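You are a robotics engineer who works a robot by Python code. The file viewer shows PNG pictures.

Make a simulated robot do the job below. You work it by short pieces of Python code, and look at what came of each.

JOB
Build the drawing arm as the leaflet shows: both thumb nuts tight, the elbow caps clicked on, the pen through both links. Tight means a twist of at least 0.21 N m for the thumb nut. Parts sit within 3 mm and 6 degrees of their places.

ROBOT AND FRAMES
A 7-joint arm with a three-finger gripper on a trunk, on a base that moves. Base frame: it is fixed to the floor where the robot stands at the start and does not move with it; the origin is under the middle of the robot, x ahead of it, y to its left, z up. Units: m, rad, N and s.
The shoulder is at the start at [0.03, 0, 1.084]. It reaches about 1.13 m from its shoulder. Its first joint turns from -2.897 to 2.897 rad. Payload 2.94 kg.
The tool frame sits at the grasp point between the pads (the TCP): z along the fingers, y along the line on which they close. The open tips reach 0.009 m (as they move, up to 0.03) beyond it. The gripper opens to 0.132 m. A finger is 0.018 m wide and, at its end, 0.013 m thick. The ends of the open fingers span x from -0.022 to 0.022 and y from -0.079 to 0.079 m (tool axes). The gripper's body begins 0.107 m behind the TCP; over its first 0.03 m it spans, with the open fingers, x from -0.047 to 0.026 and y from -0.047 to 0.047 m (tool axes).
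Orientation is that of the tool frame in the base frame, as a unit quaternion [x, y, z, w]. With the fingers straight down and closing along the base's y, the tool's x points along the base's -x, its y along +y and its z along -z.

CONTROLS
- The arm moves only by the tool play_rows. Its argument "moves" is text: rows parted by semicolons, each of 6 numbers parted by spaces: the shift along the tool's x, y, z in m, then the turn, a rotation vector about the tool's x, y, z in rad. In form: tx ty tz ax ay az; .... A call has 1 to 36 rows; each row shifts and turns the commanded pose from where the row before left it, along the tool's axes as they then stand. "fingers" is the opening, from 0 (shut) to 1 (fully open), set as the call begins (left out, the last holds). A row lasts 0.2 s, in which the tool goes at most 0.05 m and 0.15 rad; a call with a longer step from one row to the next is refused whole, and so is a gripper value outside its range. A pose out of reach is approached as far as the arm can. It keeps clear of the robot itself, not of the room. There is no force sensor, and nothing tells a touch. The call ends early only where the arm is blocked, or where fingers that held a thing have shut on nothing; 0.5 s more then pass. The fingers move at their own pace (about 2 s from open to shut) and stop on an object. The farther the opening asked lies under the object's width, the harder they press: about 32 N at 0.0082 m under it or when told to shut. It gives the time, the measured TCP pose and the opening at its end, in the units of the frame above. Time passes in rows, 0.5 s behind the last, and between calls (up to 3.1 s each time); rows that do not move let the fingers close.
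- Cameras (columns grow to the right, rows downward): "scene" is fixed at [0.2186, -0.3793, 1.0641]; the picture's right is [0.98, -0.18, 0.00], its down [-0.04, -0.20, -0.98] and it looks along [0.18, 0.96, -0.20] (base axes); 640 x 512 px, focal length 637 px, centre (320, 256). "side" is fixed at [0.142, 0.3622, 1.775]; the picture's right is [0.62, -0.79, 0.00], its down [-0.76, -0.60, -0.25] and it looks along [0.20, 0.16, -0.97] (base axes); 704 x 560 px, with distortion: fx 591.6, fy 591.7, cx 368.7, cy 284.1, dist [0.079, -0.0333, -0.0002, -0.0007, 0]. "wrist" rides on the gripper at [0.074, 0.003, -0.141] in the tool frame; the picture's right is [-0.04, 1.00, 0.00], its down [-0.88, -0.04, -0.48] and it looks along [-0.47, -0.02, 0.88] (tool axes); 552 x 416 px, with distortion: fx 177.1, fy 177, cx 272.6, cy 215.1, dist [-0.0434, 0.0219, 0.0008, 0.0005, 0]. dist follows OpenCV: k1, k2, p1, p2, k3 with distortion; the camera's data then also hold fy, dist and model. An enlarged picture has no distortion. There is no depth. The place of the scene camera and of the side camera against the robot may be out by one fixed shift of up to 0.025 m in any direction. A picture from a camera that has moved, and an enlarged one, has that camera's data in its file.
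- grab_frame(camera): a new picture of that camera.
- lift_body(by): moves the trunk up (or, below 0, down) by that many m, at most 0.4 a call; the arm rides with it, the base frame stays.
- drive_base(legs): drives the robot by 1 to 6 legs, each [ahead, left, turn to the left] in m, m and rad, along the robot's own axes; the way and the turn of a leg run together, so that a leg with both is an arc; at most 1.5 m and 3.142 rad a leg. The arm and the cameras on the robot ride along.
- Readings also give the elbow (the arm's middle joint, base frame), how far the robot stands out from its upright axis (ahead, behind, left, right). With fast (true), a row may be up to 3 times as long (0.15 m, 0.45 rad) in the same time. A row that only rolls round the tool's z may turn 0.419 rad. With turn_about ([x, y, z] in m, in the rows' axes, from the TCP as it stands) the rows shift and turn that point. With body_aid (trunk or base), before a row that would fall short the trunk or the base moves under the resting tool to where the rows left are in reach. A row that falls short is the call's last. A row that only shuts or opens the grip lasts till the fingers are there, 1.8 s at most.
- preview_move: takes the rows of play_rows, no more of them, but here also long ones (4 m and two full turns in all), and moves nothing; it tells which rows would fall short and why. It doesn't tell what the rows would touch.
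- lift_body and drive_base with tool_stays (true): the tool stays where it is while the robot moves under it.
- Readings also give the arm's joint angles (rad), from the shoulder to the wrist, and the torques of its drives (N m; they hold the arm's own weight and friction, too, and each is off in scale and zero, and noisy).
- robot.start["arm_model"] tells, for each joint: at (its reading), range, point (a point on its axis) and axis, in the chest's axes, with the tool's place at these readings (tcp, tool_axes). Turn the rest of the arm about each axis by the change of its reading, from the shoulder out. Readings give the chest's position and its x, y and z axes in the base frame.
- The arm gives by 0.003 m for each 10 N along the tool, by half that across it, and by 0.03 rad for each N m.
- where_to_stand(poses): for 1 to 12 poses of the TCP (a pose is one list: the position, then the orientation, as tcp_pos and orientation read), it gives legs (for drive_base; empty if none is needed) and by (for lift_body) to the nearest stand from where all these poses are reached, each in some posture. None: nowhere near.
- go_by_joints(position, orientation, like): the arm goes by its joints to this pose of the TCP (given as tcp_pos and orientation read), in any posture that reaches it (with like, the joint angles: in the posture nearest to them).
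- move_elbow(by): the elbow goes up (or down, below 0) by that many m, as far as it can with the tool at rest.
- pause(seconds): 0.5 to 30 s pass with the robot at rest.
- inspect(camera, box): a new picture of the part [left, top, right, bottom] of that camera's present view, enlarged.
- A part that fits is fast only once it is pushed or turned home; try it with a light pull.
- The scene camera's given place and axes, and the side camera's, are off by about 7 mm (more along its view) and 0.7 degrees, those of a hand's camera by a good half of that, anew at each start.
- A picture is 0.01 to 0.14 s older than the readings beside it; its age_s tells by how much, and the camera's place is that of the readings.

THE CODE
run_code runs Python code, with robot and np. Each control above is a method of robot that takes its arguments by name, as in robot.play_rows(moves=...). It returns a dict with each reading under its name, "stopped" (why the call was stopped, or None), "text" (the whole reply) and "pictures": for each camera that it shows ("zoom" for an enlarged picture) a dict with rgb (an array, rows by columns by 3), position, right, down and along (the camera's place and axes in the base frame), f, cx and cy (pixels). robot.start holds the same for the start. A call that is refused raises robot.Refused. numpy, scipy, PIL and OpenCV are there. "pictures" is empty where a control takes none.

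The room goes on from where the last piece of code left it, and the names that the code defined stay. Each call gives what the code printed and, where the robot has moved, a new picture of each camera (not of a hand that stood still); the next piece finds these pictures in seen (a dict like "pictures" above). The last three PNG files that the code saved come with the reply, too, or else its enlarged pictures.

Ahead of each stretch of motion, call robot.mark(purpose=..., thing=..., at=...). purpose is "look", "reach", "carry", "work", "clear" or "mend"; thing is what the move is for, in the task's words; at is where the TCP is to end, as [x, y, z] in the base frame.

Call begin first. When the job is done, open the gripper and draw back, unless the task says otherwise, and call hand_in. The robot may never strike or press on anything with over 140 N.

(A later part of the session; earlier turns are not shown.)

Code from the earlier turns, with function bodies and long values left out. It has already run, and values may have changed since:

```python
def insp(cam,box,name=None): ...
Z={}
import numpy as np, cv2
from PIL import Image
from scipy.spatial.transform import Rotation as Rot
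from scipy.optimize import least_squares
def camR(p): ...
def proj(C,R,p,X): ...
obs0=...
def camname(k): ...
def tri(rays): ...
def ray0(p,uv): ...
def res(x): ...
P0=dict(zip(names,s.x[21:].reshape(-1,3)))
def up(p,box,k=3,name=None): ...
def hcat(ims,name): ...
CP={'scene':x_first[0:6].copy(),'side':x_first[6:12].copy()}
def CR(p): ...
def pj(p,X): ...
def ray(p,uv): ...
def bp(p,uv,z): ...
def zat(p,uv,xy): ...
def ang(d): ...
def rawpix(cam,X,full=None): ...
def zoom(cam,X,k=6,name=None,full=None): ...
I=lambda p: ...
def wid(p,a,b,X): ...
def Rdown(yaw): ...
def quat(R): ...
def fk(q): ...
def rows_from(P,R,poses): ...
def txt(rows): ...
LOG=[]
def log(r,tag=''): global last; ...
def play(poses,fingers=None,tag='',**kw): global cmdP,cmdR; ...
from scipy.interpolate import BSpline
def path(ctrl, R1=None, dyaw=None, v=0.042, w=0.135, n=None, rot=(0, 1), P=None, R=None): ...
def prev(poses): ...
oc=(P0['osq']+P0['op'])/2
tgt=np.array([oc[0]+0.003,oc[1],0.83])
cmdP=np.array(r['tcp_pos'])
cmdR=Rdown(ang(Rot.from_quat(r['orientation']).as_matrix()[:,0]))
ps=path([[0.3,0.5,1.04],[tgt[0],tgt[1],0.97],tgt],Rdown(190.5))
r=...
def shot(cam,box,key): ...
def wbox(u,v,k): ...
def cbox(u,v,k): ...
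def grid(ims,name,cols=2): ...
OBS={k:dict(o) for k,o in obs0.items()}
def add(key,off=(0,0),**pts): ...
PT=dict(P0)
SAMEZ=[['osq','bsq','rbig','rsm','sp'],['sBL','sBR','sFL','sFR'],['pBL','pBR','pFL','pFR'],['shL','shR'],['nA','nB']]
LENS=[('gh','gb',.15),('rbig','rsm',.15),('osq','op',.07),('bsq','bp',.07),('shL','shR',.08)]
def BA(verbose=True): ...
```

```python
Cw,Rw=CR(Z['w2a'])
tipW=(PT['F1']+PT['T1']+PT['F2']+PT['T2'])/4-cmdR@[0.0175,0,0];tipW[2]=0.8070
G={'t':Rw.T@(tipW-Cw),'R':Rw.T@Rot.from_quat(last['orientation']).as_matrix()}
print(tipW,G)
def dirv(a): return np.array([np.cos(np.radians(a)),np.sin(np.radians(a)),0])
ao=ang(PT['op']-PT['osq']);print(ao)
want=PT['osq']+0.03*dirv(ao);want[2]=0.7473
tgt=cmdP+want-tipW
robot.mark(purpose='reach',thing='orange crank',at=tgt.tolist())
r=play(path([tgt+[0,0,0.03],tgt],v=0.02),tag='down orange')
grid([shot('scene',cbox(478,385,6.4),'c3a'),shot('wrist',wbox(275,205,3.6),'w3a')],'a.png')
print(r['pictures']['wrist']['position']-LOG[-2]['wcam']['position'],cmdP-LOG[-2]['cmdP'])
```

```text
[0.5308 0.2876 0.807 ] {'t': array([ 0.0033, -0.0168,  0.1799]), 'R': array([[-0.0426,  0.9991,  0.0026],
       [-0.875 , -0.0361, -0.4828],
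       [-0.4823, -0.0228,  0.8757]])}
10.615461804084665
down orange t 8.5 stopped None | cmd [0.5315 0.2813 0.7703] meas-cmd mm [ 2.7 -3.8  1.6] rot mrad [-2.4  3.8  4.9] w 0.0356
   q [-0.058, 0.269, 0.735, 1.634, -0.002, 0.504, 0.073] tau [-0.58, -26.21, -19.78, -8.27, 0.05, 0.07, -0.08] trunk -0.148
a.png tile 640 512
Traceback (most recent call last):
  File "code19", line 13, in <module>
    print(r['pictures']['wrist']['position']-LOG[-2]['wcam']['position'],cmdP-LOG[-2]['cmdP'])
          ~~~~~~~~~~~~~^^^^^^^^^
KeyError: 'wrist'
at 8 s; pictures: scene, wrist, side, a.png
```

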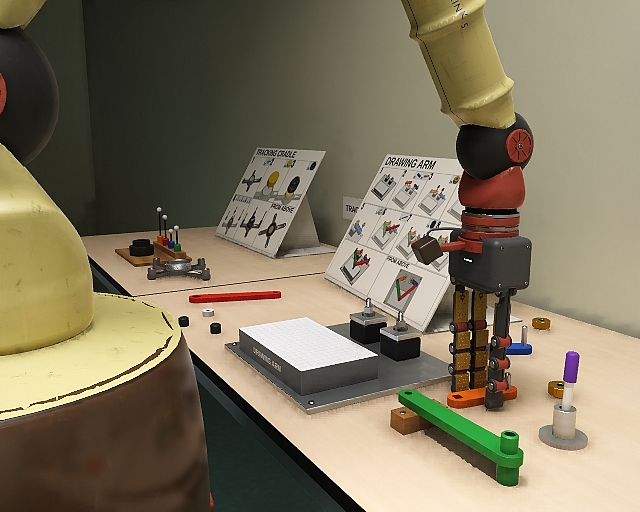

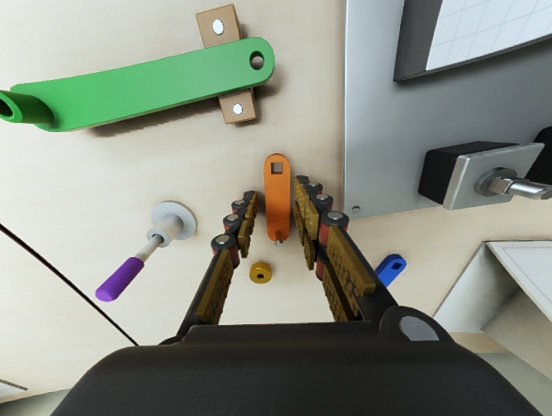

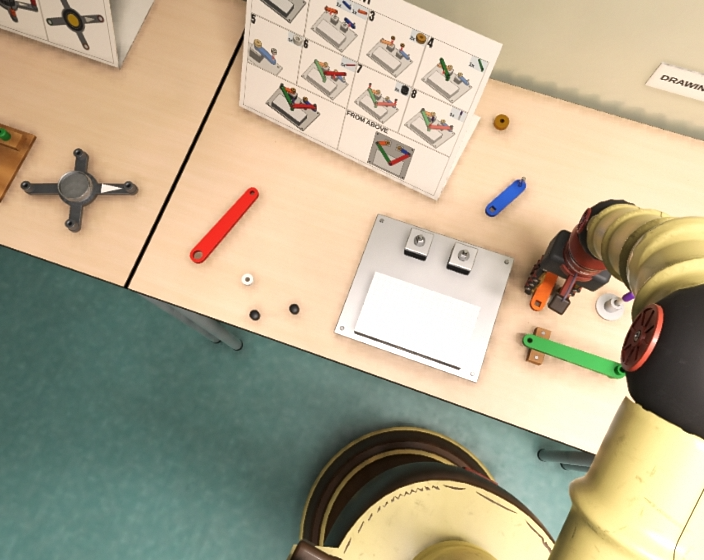

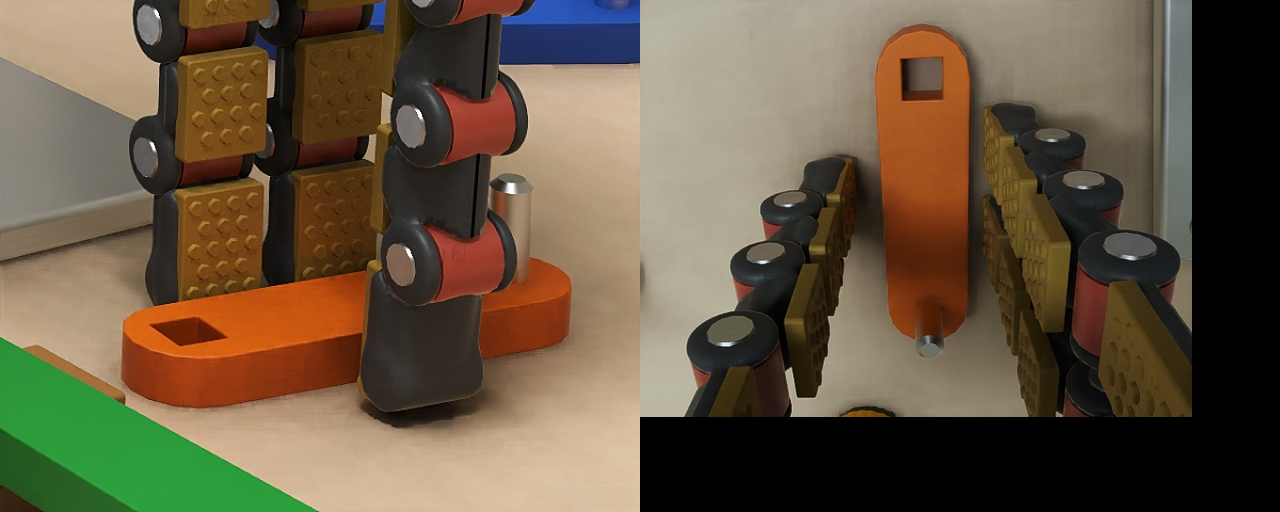

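```python
print(Z['w3a']['position']-Z['w2a']['position'],cmdP-LOG[-2]['cmdP'])
print(Rot.from_matrix(camR(Z['w3a'])@camR(Z['w2a']).T).as_rotvec())
def fkB(L):
    t,R=fk(L['joint angles']);A=np.array(L['chest axes']).T;return np.array(L['chest position'])+A@t,A@R
for L in LOG: print(fkB(L)[0],L['tcp_pos'],L['cmdP'],fk(L['joint angles'])[0],L['chest position'])
grid([shot('wrist',wbox(485,180,4),'w3b'),shot('wrist',wbox(345,70,2.6),'w3c'),shot('wrist',wbox(180,265,3),'w3d'),shot('wrist',wbox(375,240,4.5),'w3e')],'a.png')
```

```text
[ 0.0005 -0.0062 -0.0573] [-0.0019 -0.0043 -0.0597]
[0.0005 0.0008 0.0005]
[-0.0189  0.5443  1.0626] [-0.0205, 0.5495, 1.0595] [-0.0205  0.5495  1.0595] [ 0.0505  0.3988 -0.0189] [0.0117, 0.1436, 1.083]
[0.5311 0.2795 0.8321] [0.5326, 0.282, 0.8312] [0.5334 0.2856 0.83  ] [ 0.5349  0.0316 -0.2488] [0.0144, 0.1418, 1.0832]
[0.5317 0.2745 0.7732] [0.5342, 0.2775, 0.7719] [0.5315 0.2813 0.7703] [ 0.5345  0.0267 -0.3075] [0.0148, 0.1418, 1.0832]
a.png tile 552 417
at 8 s; pictures: a.png
```

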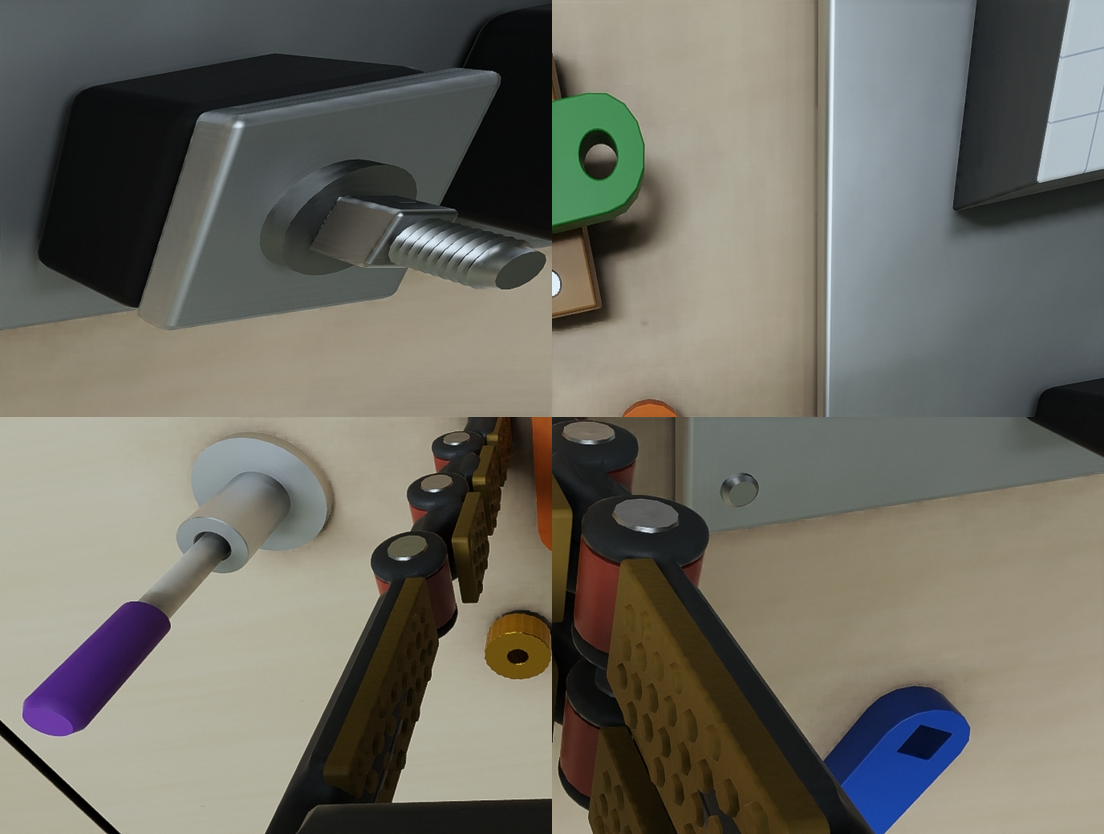

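```python
add('w3a',(640,0),osq=(922.3,79),op=(930.5,347),F1_3=(1052,135.5),F2_3=(1084,180),T1_3=(790.5,199),T2_3=(766,252.5))
add('c3a',F1_3=(145.5,158.5),F2_3=(149,23),T1_3=(401,265.5),T2_3=(411,125.5))
add('w3b',shR=(521,269.5));add('w3c',(552,0),gh=(598.5,153.5),pBR=(1037,182))
add('w3d',(0,417),pen=(48,722),nA=(517.5,656));add('w3e',(552,417),sBR=(742,490.5),bsq=(925,742.5))
for k in('w2a','c2a'):
    for n in('Ft','Tt'):OBS[k].pop(n,None)
for k in('s_base','c_base'):
    for n in('shL','shR'):OBS[k].pop(n,None)
BA()
for k,sfx in(('w2a',''),('w3a','_3')):
    Cw,Rw=CR(Z[k]);print(Cw,Cw+Rw@G['t'],[Rw.T@(PT[n+sfx]-Cw) for n in('F1','F2','T1','T2')])
for n in('F1','F2','T1','T2'):print(PT[n+'_3']-PT[n])
print(PT['osq'],PT['op'],PT['shL'],PT['shR'])
```

```text
res s_base pFR [ 1.4 -0.1]
  res w0_r bsq [ 0.5 -1.5]
  res w2d pen [-0.9  2.7]
  res w3a op [0.  2.2]
rms 0.7918337226444523
scene [-0.0067 -0.0025 -0.0017  0.01    0.0045  0.0034]
side [-0.0097  0.0074 -0.005  -0.0002  0.0031 -0.0018]
w0 [ 0.0003 -0.0021  0.0002 -0.0067 -0.0006 -0.0007]
w2 [ 0.0001  0.0005  0.0012 -0.0077 -0.001  -0.0012]
w3 [ 0.001   0.0012 -0.0008 -0.0063 -0.0007  0.0002]
[0.46   0.274  0.9733] [0.5303 0.287  0.8073] [array([ 0.0331, -0.0253,  0.1431]), array([ 0.0334, -0.0124,  0.1186]), array([-0.028 , -0.0113,  0.1492]), array([-0.0286,  0.0013,  0.1264])]
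[0.4614 0.2685 0.914 ] [0.5314 0.2817 0.7479] [array([ 0.0328, -0.025 ,  0.1418]), array([ 0.0334, -0.0123,  0.1182]), array([-0.0278, -0.0111,  0.1492]), array([-0.0285,  0.0015,  0.1261])]
[ 0.0009 -0.0057 -0.0581]
[ 0.0011 -0.0054 -0.0591]
[ 0.0012 -0.0052 -0.0594]
[ 0.0012 -0.0053 -0.0591]
[0.4989 0.2773 0.7557] [0.5677 0.2901 0.7752] [0.4513 0.504  0.8183] [0.4769 0.4283 0.8184]
at 8 s; pictures: none, as the robot has not moved
```

```python
def hold(n=1): return [(cmdP.copy(),cmdR.copy()) for _ in range(n)]
r=play(hold(),fingers=0.0,tag='close orange')
grid([shot('scene',cbox(478,385,6.4),'c4a'),shot('wrist',wbox(275,205,3.6),'w4a')],'a.png')
print(fkB(LOG[-1])[0]-fkB(LOG[-2])[0],Z['w4a']['position']-Z['w3a']['position'])
```

```text
close orange t 9.6 stopped None | cmd [0.5315 0.2813 0.7703] meas-cmd mm [ 0.8 -3.8  1.6] rot mrad [-4.5  5.6  4.9] w 0.024
   q [-0.059, 0.269, 0.735, 1.634, -0.003, 0.504, 0.075] tau [-0.1, -25.94, -19.83, -8.67, 0.04, 0.14, -0.13] trunk -0.148
a.png tile 640 512
[-0.0002  0.0004 -0.0001] [-0.0005  0.0003 -0.0005]
at 10 s; pictures: scene, wrist, side, a.png
```

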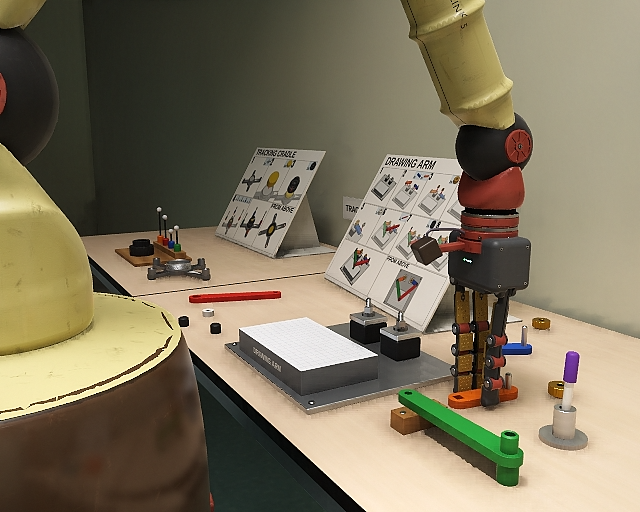

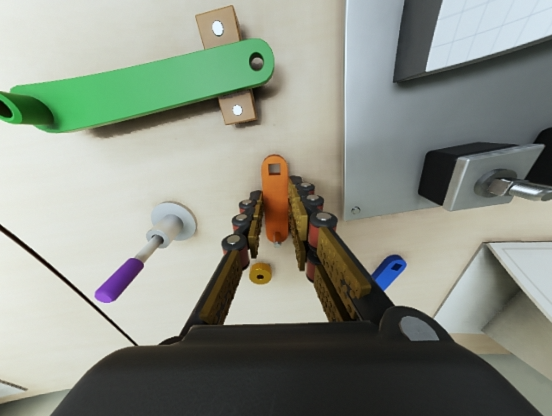

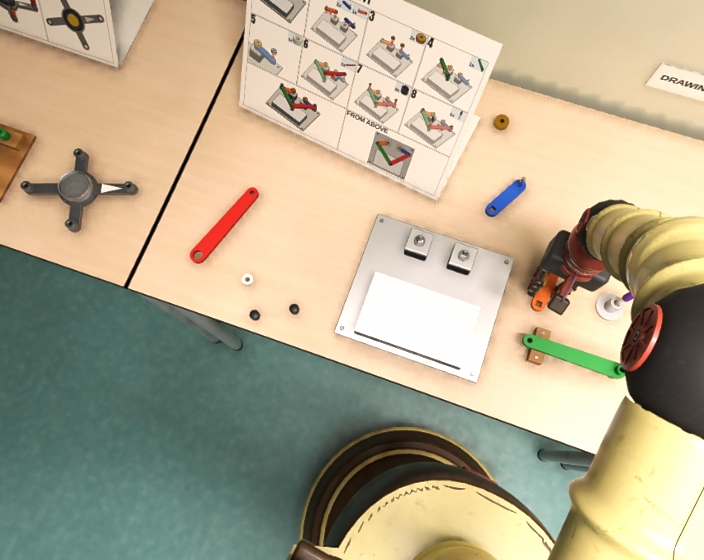

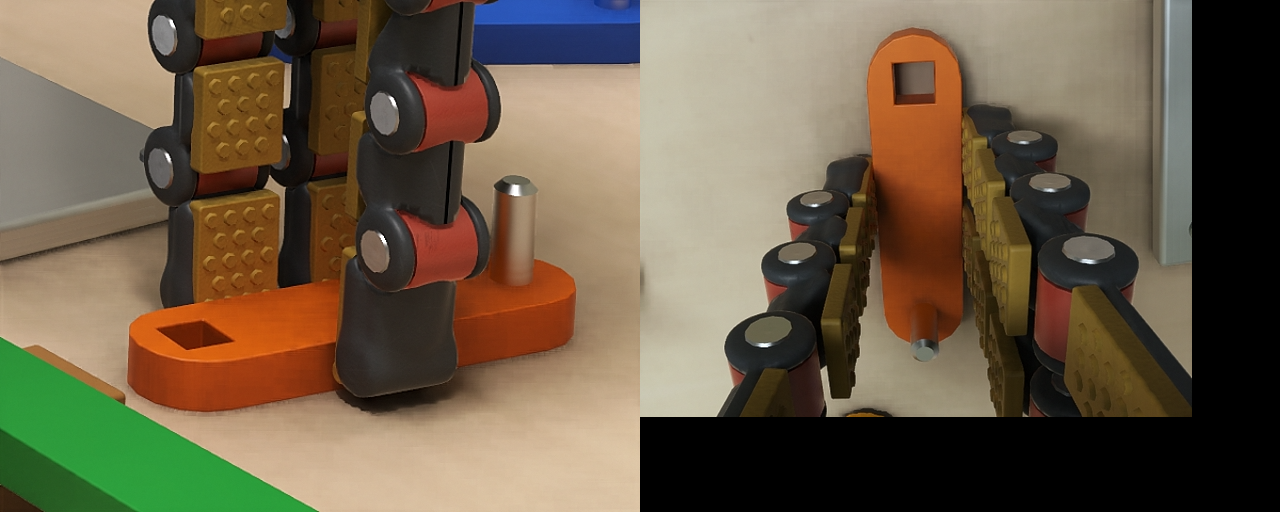

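```python
Cw,Rw=CR(Z['w3a']);tipW=Cw+Rw@G['t']
h=tri([ray(Z['w3a'],(913.7-640,82.5)),ray(Z['c4a'],(195.5,335))]);hT=cmdR.T@(h-tipW);print(h,hT)
offW=np.array([-0.0016,0.0009,-0.0226]) # fingertip centre in the picture frame minus the commanded TCP
R1=Rdown(138.3+180)
want=np.r_[PT['shL'][:2],0.8183+0.010+0.010]
tgt=want-R1@hT-offW
robot.mark(purpose='carry',thing='orange crank',at=(tgt-[0,0,0.032]).tolist())
ps=path([cmdP+[0,0,0.11],(cmdP+tgt)/2*[1,1,0]+[-0.01,0,0.895],tgt+[0,0,0.04],tgt],R1,rot=(0.08,0.95));prev(ps)
r=play(ps,tag='orange over shaft')
def wpix(X):
    p=robot.grab_frame(camera='wrist')['pictures']['wrist']
    CP['wrist']=np.array([0,0,0,-0.007,-0.0008,-0.0005]);return rawpix('wrist',X,p)
def wz(X,k,key): return shot('wrist',wbox(*wpix(X),k),key)
def cz(X,k,key): return shot('scene',cbox(*rawpix('scene',X),k),key)
def sz(X,k,key):
    u,v=rawpix('side',X);w,h_=704/k,560/k;return shot('side',[u-w/2,v-h_/2,u+w/2,v+h_/2],key)
grid([cz(want+[-0.02,0.02,-0.005],6.4,'c5a'),wz(want+[-0.012,0.012,-0.01],4.5,'w5a')],'a.png')
```

```text
[0.4999 0.2755 0.7556] [ 0.0321 -0.0003 -0.0078]
22 every row is in reach
orange over shaft t 14.5 stopped None | cmd [0.4287 0.5242 0.8531] meas-cmd mm [ 1.1 -3.2  2.4] rot mrad [-1.9  0.7 -4.2] w 0.024
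   q [-0.562, 0.209, 0.634, 1.611, 0.002, 0.684, -1.648] tau [0.08, -26.26, -20.97, -10.32, 0.03, 0.24, -0.08] trunk -0.148
a.png tile 640 512
at 14 s; pictures: scene, wrist, side, a.png
```

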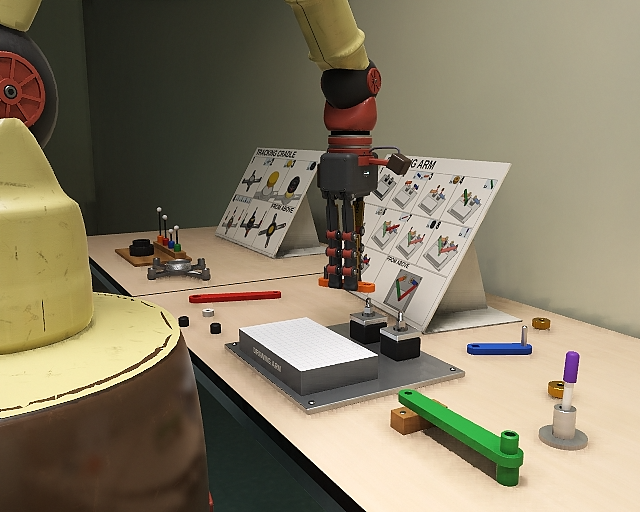

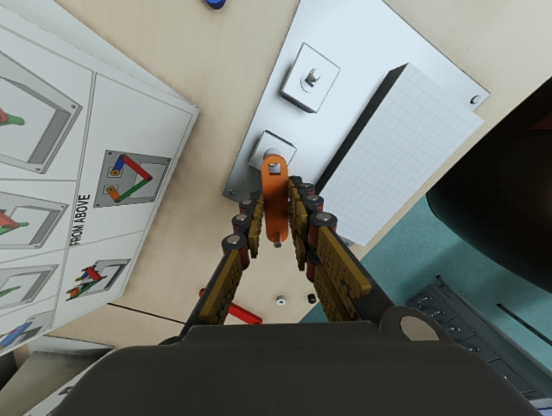

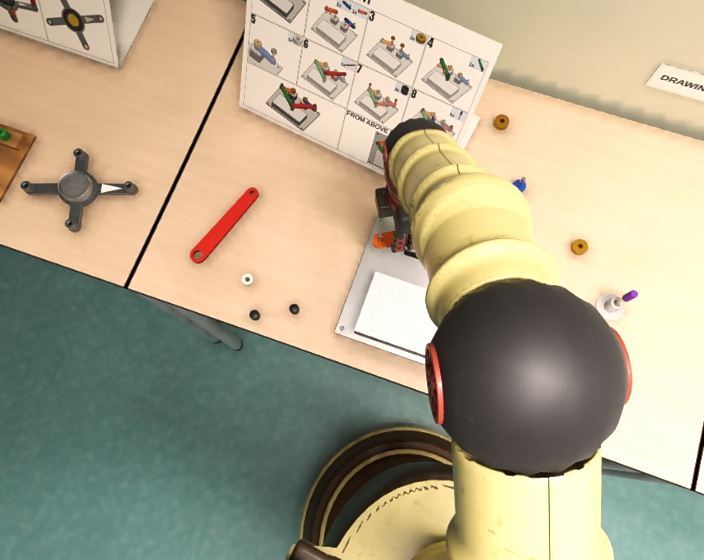

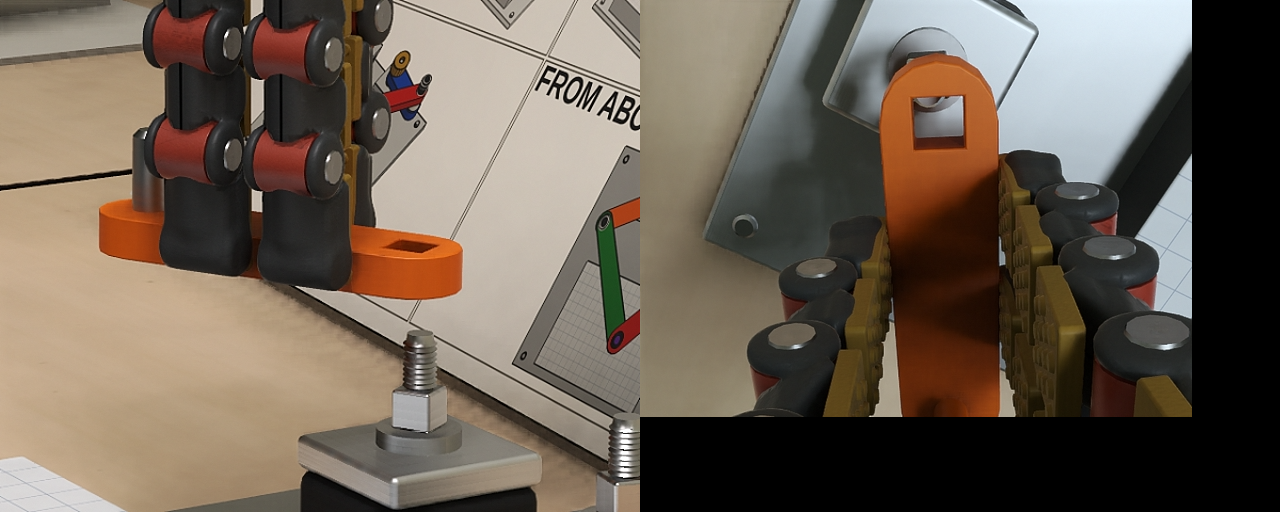

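```python
grid([wz(PT['shR'],6,'w5b'),wz((PT['sFR']+PT['pBR'])/2,4.2,'w5c'),wz(PT['shL'],12,'w5d'),wz((PT['pFL']+PT['sp'])/2,4.5,'w5e')],'a.png')
```

```text
a.png tile 552 417
at 14 s; pictures: a.png
```

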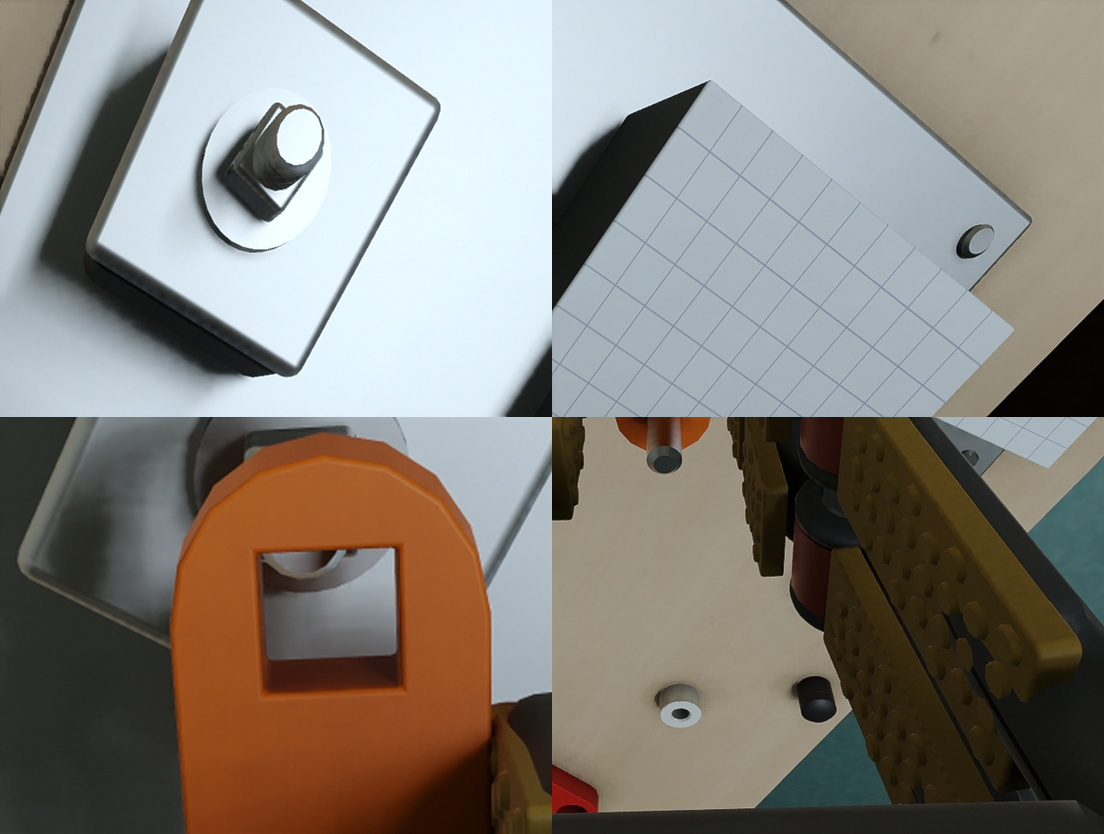

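```python
add('w5b',shR=(301,135.5));add('w5c',(552,0),pBR=(710.5,80),pFR=(1014,329),sFR=(980,239.5));add('w5a',(640,0),sBL=(743.5,226),F1_5=(1077.5,190),F2_5=(1109,245.5),T1_5=(816,268),T2_5=(790.5,335.5))
add('w5e',(552,417),sp=(680.5,714),pFL=(1048.5,468),op_5=(664.5,461))
add('w5d',(0,417),osq_5=(330.3,619.5));add('c5a',osq_5=(412.5,246),op_5=(147,130.5),F1_5=(333.5,166),F2_5=(333,54),T1_5=(380,123),T2_5=(383.5,15))
BA()
def circ(c,r,z=None,n=60):
    t=np.linspace(0,2*np.pi,n);return np.c_[c[0]+r*np.cos(t),c[1]+r*np.sin(t),0*t+(c[2] if z is None else z)]
def sqr(c,w,a,z=None):
    q=[np.r_[c[:2],c[2] if z is None else z]+w/np.sqrt(2)*dirv(a+45+90*i) for i in range(5)]
    return np.concatenate([np.linspace(q[i],q[i+1],12) for i in range(4)])
def over(key,curves,k=1):
    im=cv2.resize(Z[key]['rgb'],None,fx=k,fy=k,interpolation=cv2.INTER_CUBIC);cols=[(255,0,0),(0,255,0),(0,120,255),(255,0,255),(255,255,0),(0,255,255)]
    for i,c in enumerate(curves):
        for u in pj(Z[key],c)*k: cv2.circle(im,(int((u[0]-.5)*16),int((u[1]-.5)*16)),14,cols[i%6],-1,cv2.LINE_AA,4)
    return Image.fromarray(im)
def hand(key):
    Cw,Rw=CR(Z[key]);return Cw+Rw@G['t'],Rw@G['R']
t5,R5=hand('w5a');print('tip',t5,t5-cmdP,Rot.from_matrix(R5@cmdR.T).as_rotvec())
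print(PT['osq_5'],PT['shL'],PT['op_5'],ang(PT['op_5']-PT['osq_5']),R5.T@(PT['osq_5']-t5))
s=PT['shL'];s2=PT['shR']
grid([over('w5d',[circ(s,.003),circ(s,.011,.796),sqr(s,.0096,138.3,.805)]),over('w5b',[circ(s2,.003),circ(s2,.011,.796),sqr(s2,.0096,-81.7,.805)])],'a.png')
```

```text
res s_base pFR [ 1.6 -0.1]
  res w0_base sBL [-0.   1.5]
  res w0_r bsq [ 0.5 -1.5]
  res w2a sBR [0.2 1.3]
  res w2d pen [-0.9  2.6]
  res w3a op [0.  2.3]
  res w5e op_5 [0.3 1.5]
  res c5a osq_5 [-2.1 -0.3]
rms 0.8250791819143913
scene [-0.0064 -0.0039 -0.0019  0.0101  0.0054  0.0034]
side [-0.0083  0.005  -0.0049 -0.0001  0.0024 -0.0008]
w0 [ 0.0012 -0.0037  0.0005 -0.0064 -0.0005  0.0002]
w2 [ 0.0009 -0.0012  0.0012 -0.0074 -0.0016 -0.0003]
w3 [ 0.0019 -0.0006 -0.0008 -0.0059 -0.0012  0.0012]
w5 [-0.0028  0.0058 -0.0004 -0.0062  0.0008  0.0006]
tip [0.4257 0.5232 0.8312] [-0.003  -0.001  -0.0219] [-0.0056  0.003  -0.0024]
[0.4496 0.5021 0.8392] [0.4523 0.5022 0.8183] [0.3972 0.5488 0.8586] 138.26043509394495 [ 0.0319 -0.0002 -0.0079]
a.png tile 552 417
at 14 s; pictures: a.png
```

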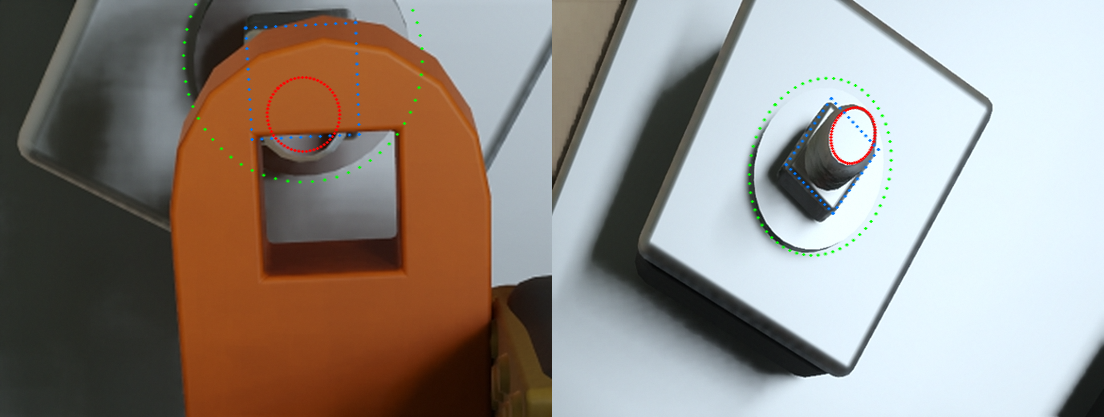

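```python
d=np.array([0.0025,0.0003,-0.0215])
r=play(path([cmdP+[d[0],d[1],-0.002],cmdP+[d[0],d[1],-0.008],cmdP+d],v=0.006),tag='lower orange')
print('fk move',fkB(LOG[-1])[0]-fkB(LOG[-2])[0])
X=PT['shL']
grid([cz(X+[-0.02,0.02,0.012],6.4,'c6a'),wz(X,12,'w6d')],'a.png')
grid([wz(PT['shR'],6,'w6b'),wz((PT['sFR']+PT['pBR'])/2,3.6,'w6c'),wz(X+[-0.022,0.022,0],4,'w6a'),wz((PT['pFL']+PT['sp'])/2,4.2,'w6e')],'b.png')
print(Z['w6d']['position']-Z['w5d']['position'])
```

```text
lower orange t 16.0 stopped None | cmd [0.4312 0.5245 0.8316] meas-cmd mm [-0.2 -3.2  0.4] rot mrad [-1.9  0.7 -4.2] w 0.024
   q [-0.562, 0.244, 0.651, 1.597, 0.0, 0.648, -1.648] tau [-0.15, -26.72, -21.07, -10.06, 0.08, 0.07, -0.15] trunk -0.148
fk move [ 0.0014  0.001  -0.0232]
a.png tile 640 512
b.png tile 552 417
[ 0.0019  0.0001 -0.0233]
at 16 s; pictures: scene, wrist, side, a.png, b.png
```

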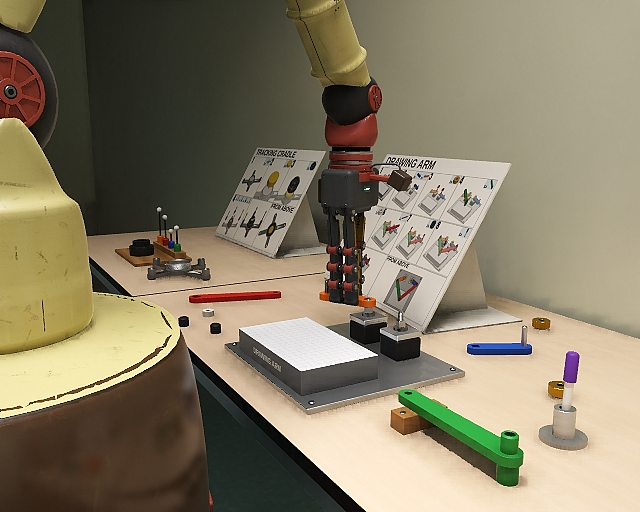

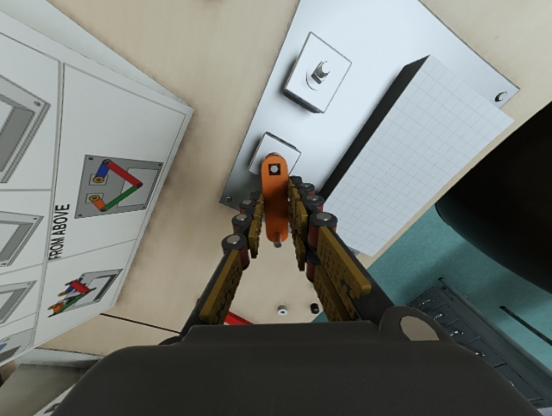

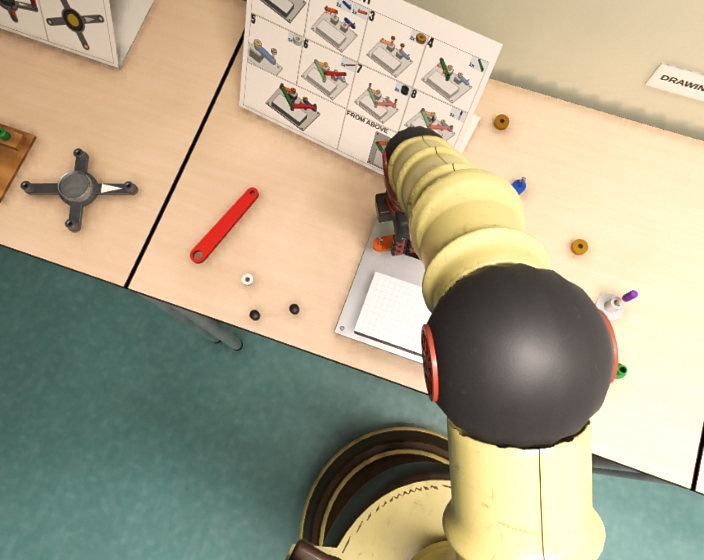

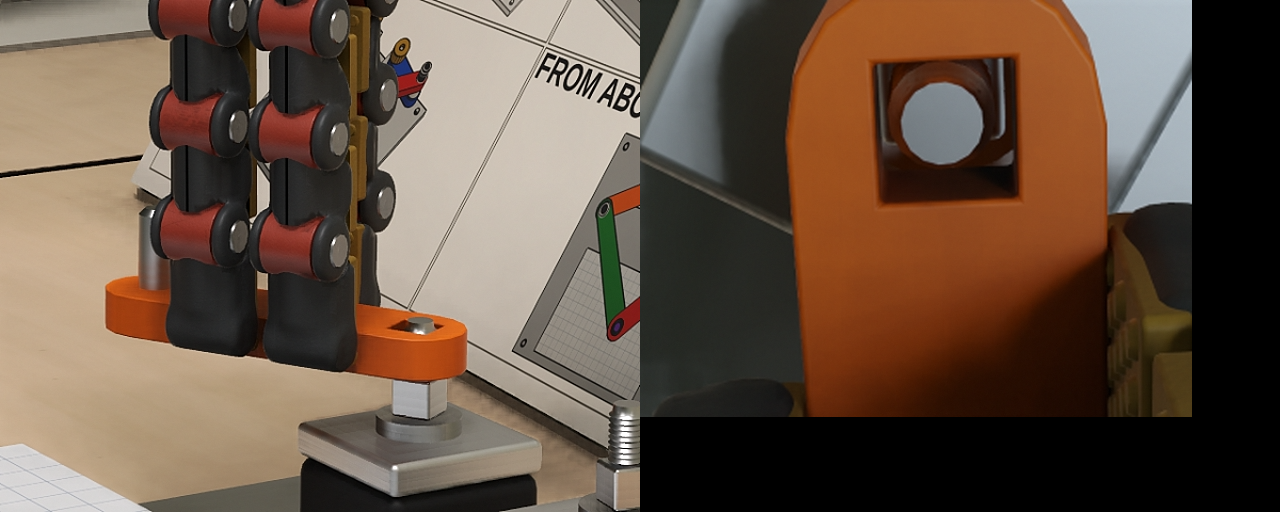

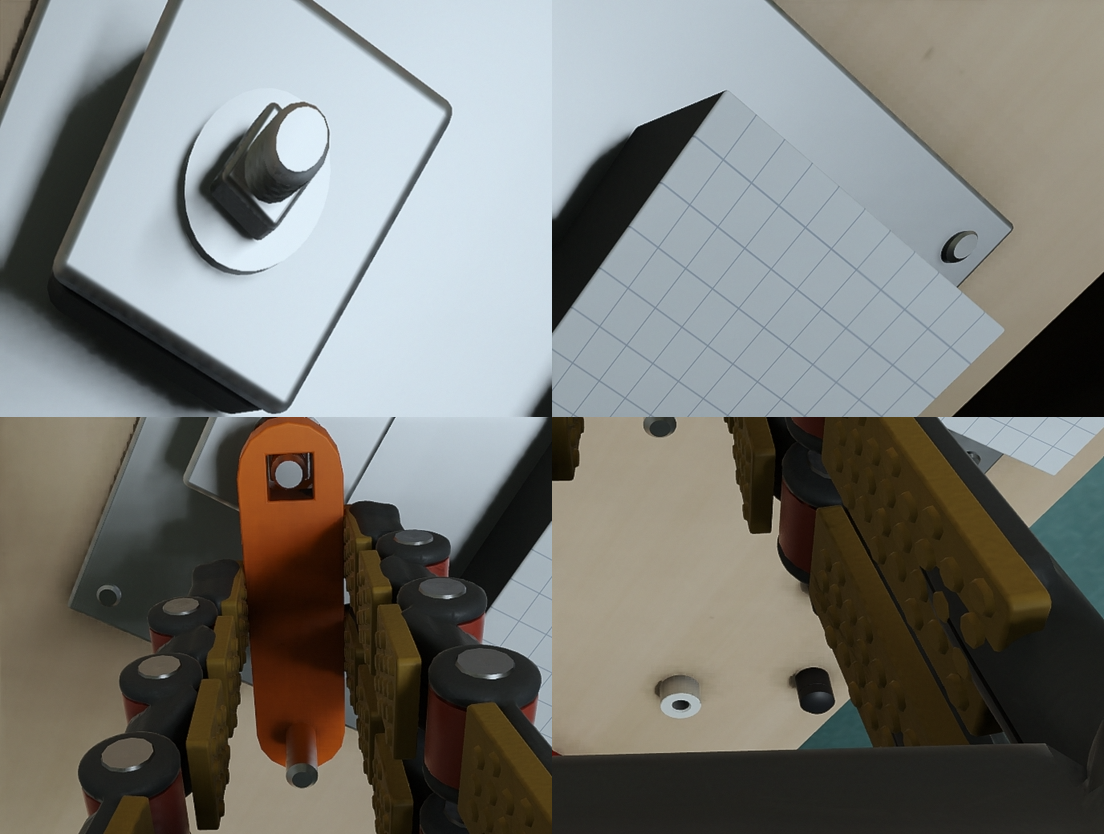

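```python
add('w6b',shR=(302,137));add('w6c',(552,0),pBR=(726,90.5),pFR=(1004,331),sFR=(966,244.5));add('w6a',(0,417),sBL=(107,597));add('w6e',(552,417),sp=(680.5,705),pFL=(1055,474.5))
add('w6d',(640,0),shL=(942,123.5),osq_6=(946.5,129.7));add('c6a',osq_6=(417.5,326.5))
BA()
t6,R6=hand('w6a');print('tip',t6,t6-cmdP,Rot.from_matrix(R6@cmdR.T).as_rotvec())
print(PT['osq_6'],PT['shL'],PT['osq_6']-PT['osq_5'],R6.T@(PT['osq_6']-t6))
s=PT['shL'];s2=PT['shR']
grid([over('w6d',[sqr(s,.0096,138.3,.805)],3).crop((660,100,1180,650)),over('w6b',[circ(s2,.003),circ(s2,.010,.7955),sqr(s2,.0096,-81.9,.805),sqr(s2,.0096,-81.9,.7955)],3).crop((520,270,1040,820))],'a.png')
```

```text
res c_base pBR [0.8 1.3]
  res w0_base sFR [0.1 1.3]
  res w0_base sBL [0.1 1.5]
  res w0_r bsq [ 0.5 -1.6]
  res w2a sBR [0.1 1.4]
  res w2b shR [-1.5  1. ]
  res w2d pen [-1.   2.6]
  res w3a op [0.1 2.3]
  res w5e op_5 [0.4 1.6]
  res c5a osq_5 [-1.9 -0.3]
rms 0.836987070743895
scene [-0.0061 -0.0051 -0.0018  0.0102  0.0056  0.0034]
side [-0.0077  0.0034 -0.0049  0.0002  0.0021 -0.0006]
w0 [ 0.0016 -0.0049  0.0004 -0.0068 -0.0005  0.0004]
w2 [ 0.0015 -0.0024  0.0013 -0.0073 -0.0017 -0.0002]
w3 [ 0.0024 -0.0018 -0.0007 -0.0055 -0.0014  0.0016]
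w5 [-0.0022  0.0045 -0.0003 -0.0062  0.0002  0.0007]
w6 [-0.0021  0.0049 -0.0001 -0.0082  0.001   0.0017]
tip [0.428  0.5224 0.8083] [-0.0033 -0.0021 -0.0233] [-0.006   0.0054 -0.0044]
[0.452  0.5012 0.8169] [0.4528 0.5009 0.8185] [ 0.0018  0.0003 -0.0224] [ 0.032  -0.0002 -0.0086]
a.png tile 520 550
at 16 s; pictures: a.png
```

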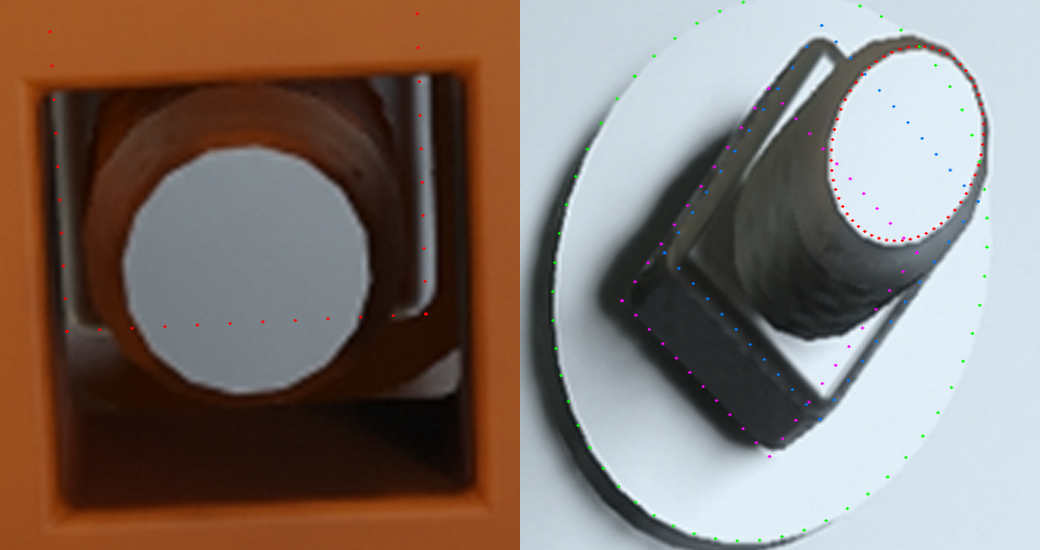

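```python
d=np.array([0.0009,-0.0004,-0.004])
r=play([(cmdP+[d[0],d[1],-0.0003],cmdR),(cmdP+[d[0],d[1],-0.001],cmdR),(cmdP+[d[0],d[1],-0.0025],cmdR),(cmdP+d,cmdR)],tag='engage orange')
print('fk move',fkB(LOG[-1])[0]-fkB(LOG[-2])[0])
X=PT['shL']
grid([cz(X+[-0.02,0.02,0.012],6.4,'c7a'),wz(X,12,'w7d')],'a.png')
print(Z['w7d']['position']-Z['w6d']['position'])
```

```text
engage orange t 17.1 stopped None | cmd [0.4321 0.5241 0.8276] meas-cmd mm [ 1.3 -3.2  1.1] rot mrad [-3.7  1.4 -4.2] w 0.024
   q [-0.562, 0.251, 0.653, 1.593, -0.002, 0.642, -1.646] tau [-0.83, -26.2, -20.87, -10.46, 0.31, 0.09, -0.13] trunk -0.148
fk move [ 0.0012  0.0004 -0.0035]
a.png tile 640 512
[ 0.0012  0.0003 -0.0037]
at 17 s; pictures: scene, wrist, side, a.png
```

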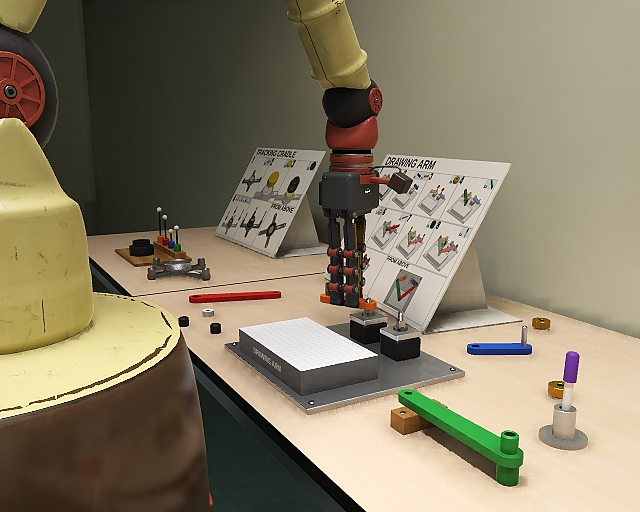

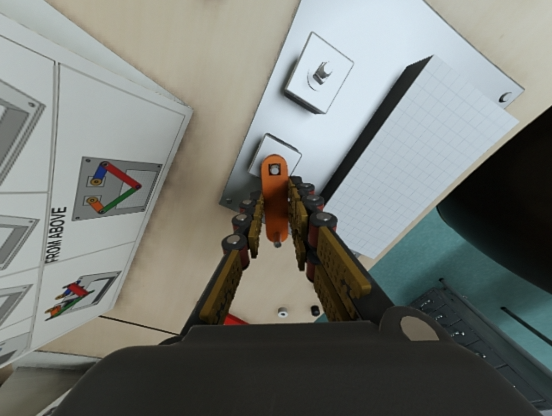

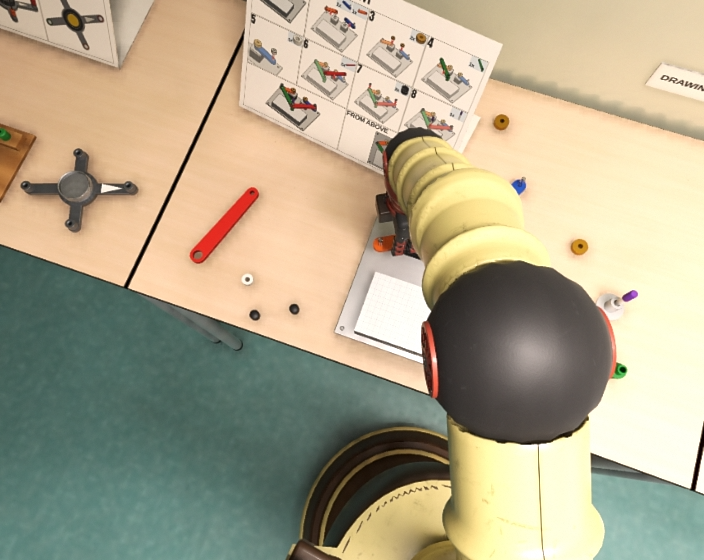

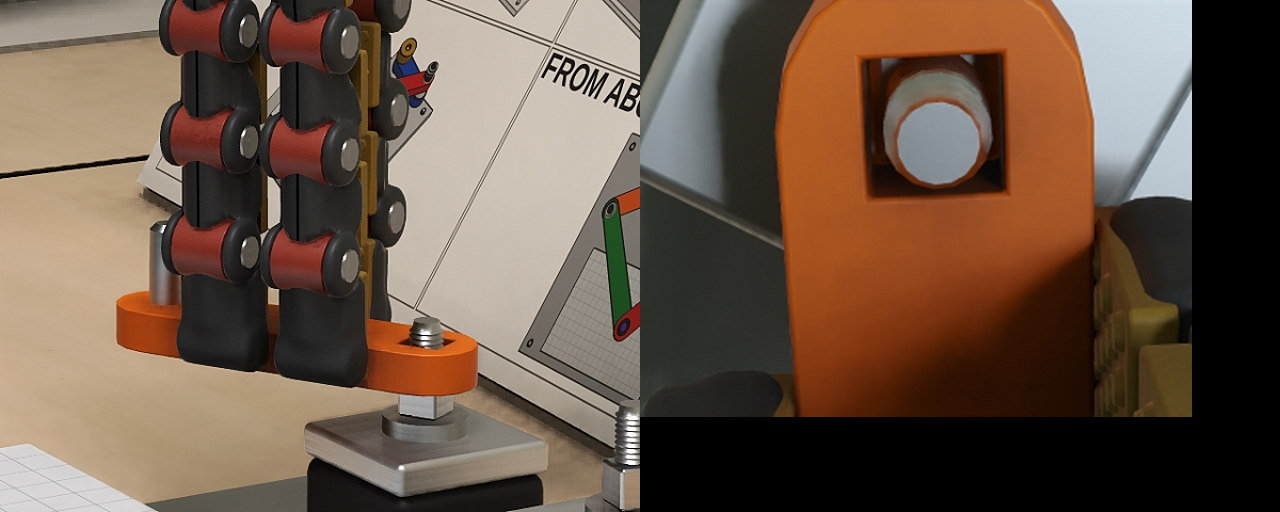

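```python
r=play(path([cmdP+[-0.0001,-0.0001,-0.0088]],v=0.004),tag='seat orange')
print('fk move',fkB(LOG[-1])[0]-fkB(LOG[-2])[0])
grid([cz(X+[-0.02,0.02,0.012],6.4,'c8a'),wz(X,12,'w8d')],'a.png')
print(Z['w8d']['position']-Z['w7d']['position'])
```

```text
seat orange t 18.1 stopped None | cmd [0.432  0.524  0.8188] meas-cmd mm [ 0.5 -3.3  2. ] rot mrad [-3.3 -3.  -2.4] w 0.024
   q [-0.562, 0.258, 0.661, 1.593, -0.005, 0.623, -1.644] tau [-0.49, -24.8, -18.52, -8.36, 0.0, 0.28, -0.08] trunk -0.148
fk move [-0.0004 -0.0006 -0.0074]
a.png tile 640 512
[-0.0017 -0.0006 -0.0072]
at 18 s; pictures: scene, wrist, side, a.png
```

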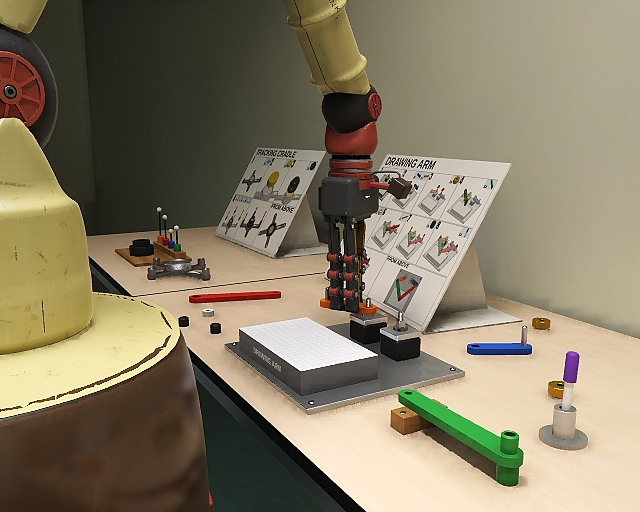

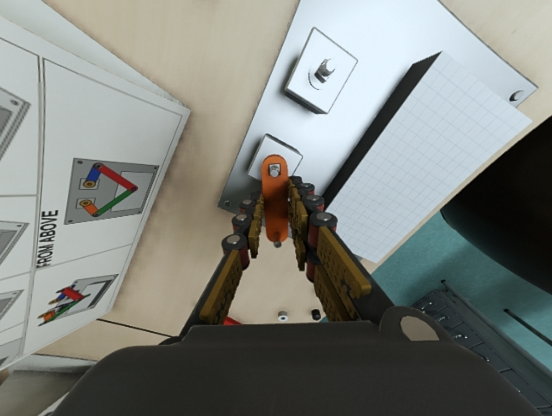

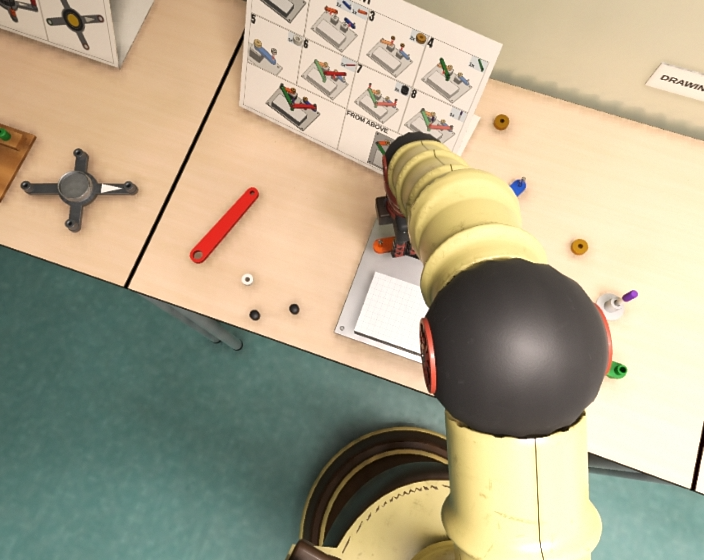

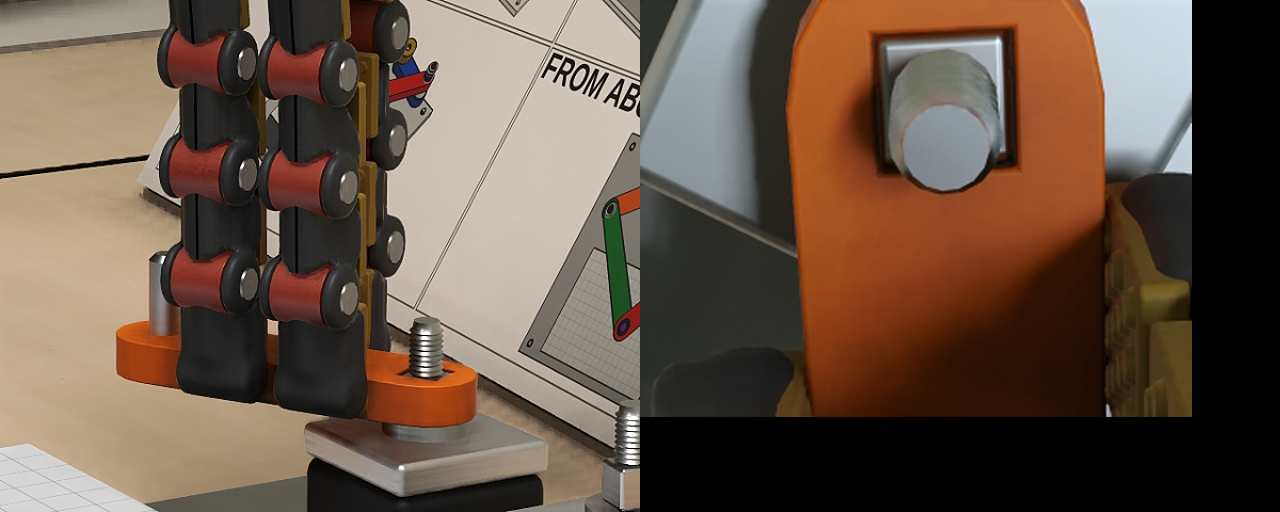

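```python
for k in('w2a','w3a','w5a','w6a'):
    L=LOG[Z[k]['stop']-1];t_,R_=hand(k);print(k,(t_-L['cmdP'])*1e3,(t_-L['tcp_pos'])*1e3,(t_-fkB(L)[0])*1e3,Rot.from_matrix(R_@L['cmdR'].T).as_rotvec()*1e3)
robot.mark(purpose='clear',thing='orange crank',at=(cmdP+[0,0,0.05]).tolist())
r=play(hold(),fingers=0.037/0.132,tag='release orange')
ab=ang(PT['bp']-PT['bsq']);print(ab,PT['bsq'])
off=hand('w3a')[0]-LOG[2]['cmdP']
want=PT['bsq']+0.031*dirv(ab);want[2]=0.7490
tgt=want-off
robot.mark(purpose='reach',thing='blue crank',at=tgt.tolist())
ps=path([cmdP+[0,0,0.045],cmdP+[0.01,-0.005,0.075],[tgt[0]-0.03,tgt[1],0.885],tgt+[0,0,0.06],tgt],Rdown(ab+180),rot=(0.1,0.85));prev(ps)
r=play(ps,tag='to blue')
grid([cz(want+[0,0,0.02],6.4,'c10a'),cz(PT['shL']+[-0.02,0.02,0],6.4,'c10b')],'a.png')
grid([wz(want+[0,0,0.012],3.6,'w10a'),wz(PT['sBR'],4,'w10b'),wz(PT['nA'],4,'w10c'),wz(PT['nB'],6,'w10d')],'b.png')
```

```text
w2a [ -1.7485  -1.6064 -22.5642] [ -0.961    2.0162 -23.7642] [  0.513    4.4918 -24.617 ] [-1.8088  4.1683  3.5395]
w3a [  1.1718  -2.701  -22.3661] [ -1.5168   1.0968 -23.9661] [  0.9471   4.0637 -25.2794] [-0.4359  6.8344  2.611 ]
w5a [ -2.4251  -2.2433 -21.7788] [ -3.5205   0.9792 -24.1498] [ -4.4235   3.311  -27.5478] [-5.2224  2.7624 -2.8267]
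w6a [ -3.2517  -2.1072 -23.325 ] [ -3.0472   1.1153 -23.696 ] [ -4.1497   2.7957 -27.4174] [-6.0029  5.4361 -4.3662]
release orange t 18.9 stopped None | cmd [0.432  0.524  0.8188] meas-cmd mm [ 0.1 -3.4  0.4] rot mrad [-3.3 -3.  -2.4] w 0.0373
   q [-0.562, 0.258, 0.663, 1.595, -0.005, 0.62, -1.644] tau [0.02, -26.9, -20.93, -9.65, 0.11, 0.25, -0.17] trunk -0.148
-9.782004590647393 [0.5964 0.4382 0.7558]
29 every row is in reach
to blue t 25.0 stopped None | cmd [0.6258 0.4356 0.7714] meas-cmd mm [ 0.9 -3.9  1.8] rot mrad [-6.   0.5  0.5] w 0.0373
   q [-0.253, 0.572, 0.567, 1.281, -0.005, 0.717, 0.63] tau [0.38, -33.45, -22.86, -11.15, 0.07, -0.01, -0.18] trunk -0.148
a.png tile 640 512
b.png tile 552 417
at 25 s; pictures: scene, wrist, side, a.png, b.png
```

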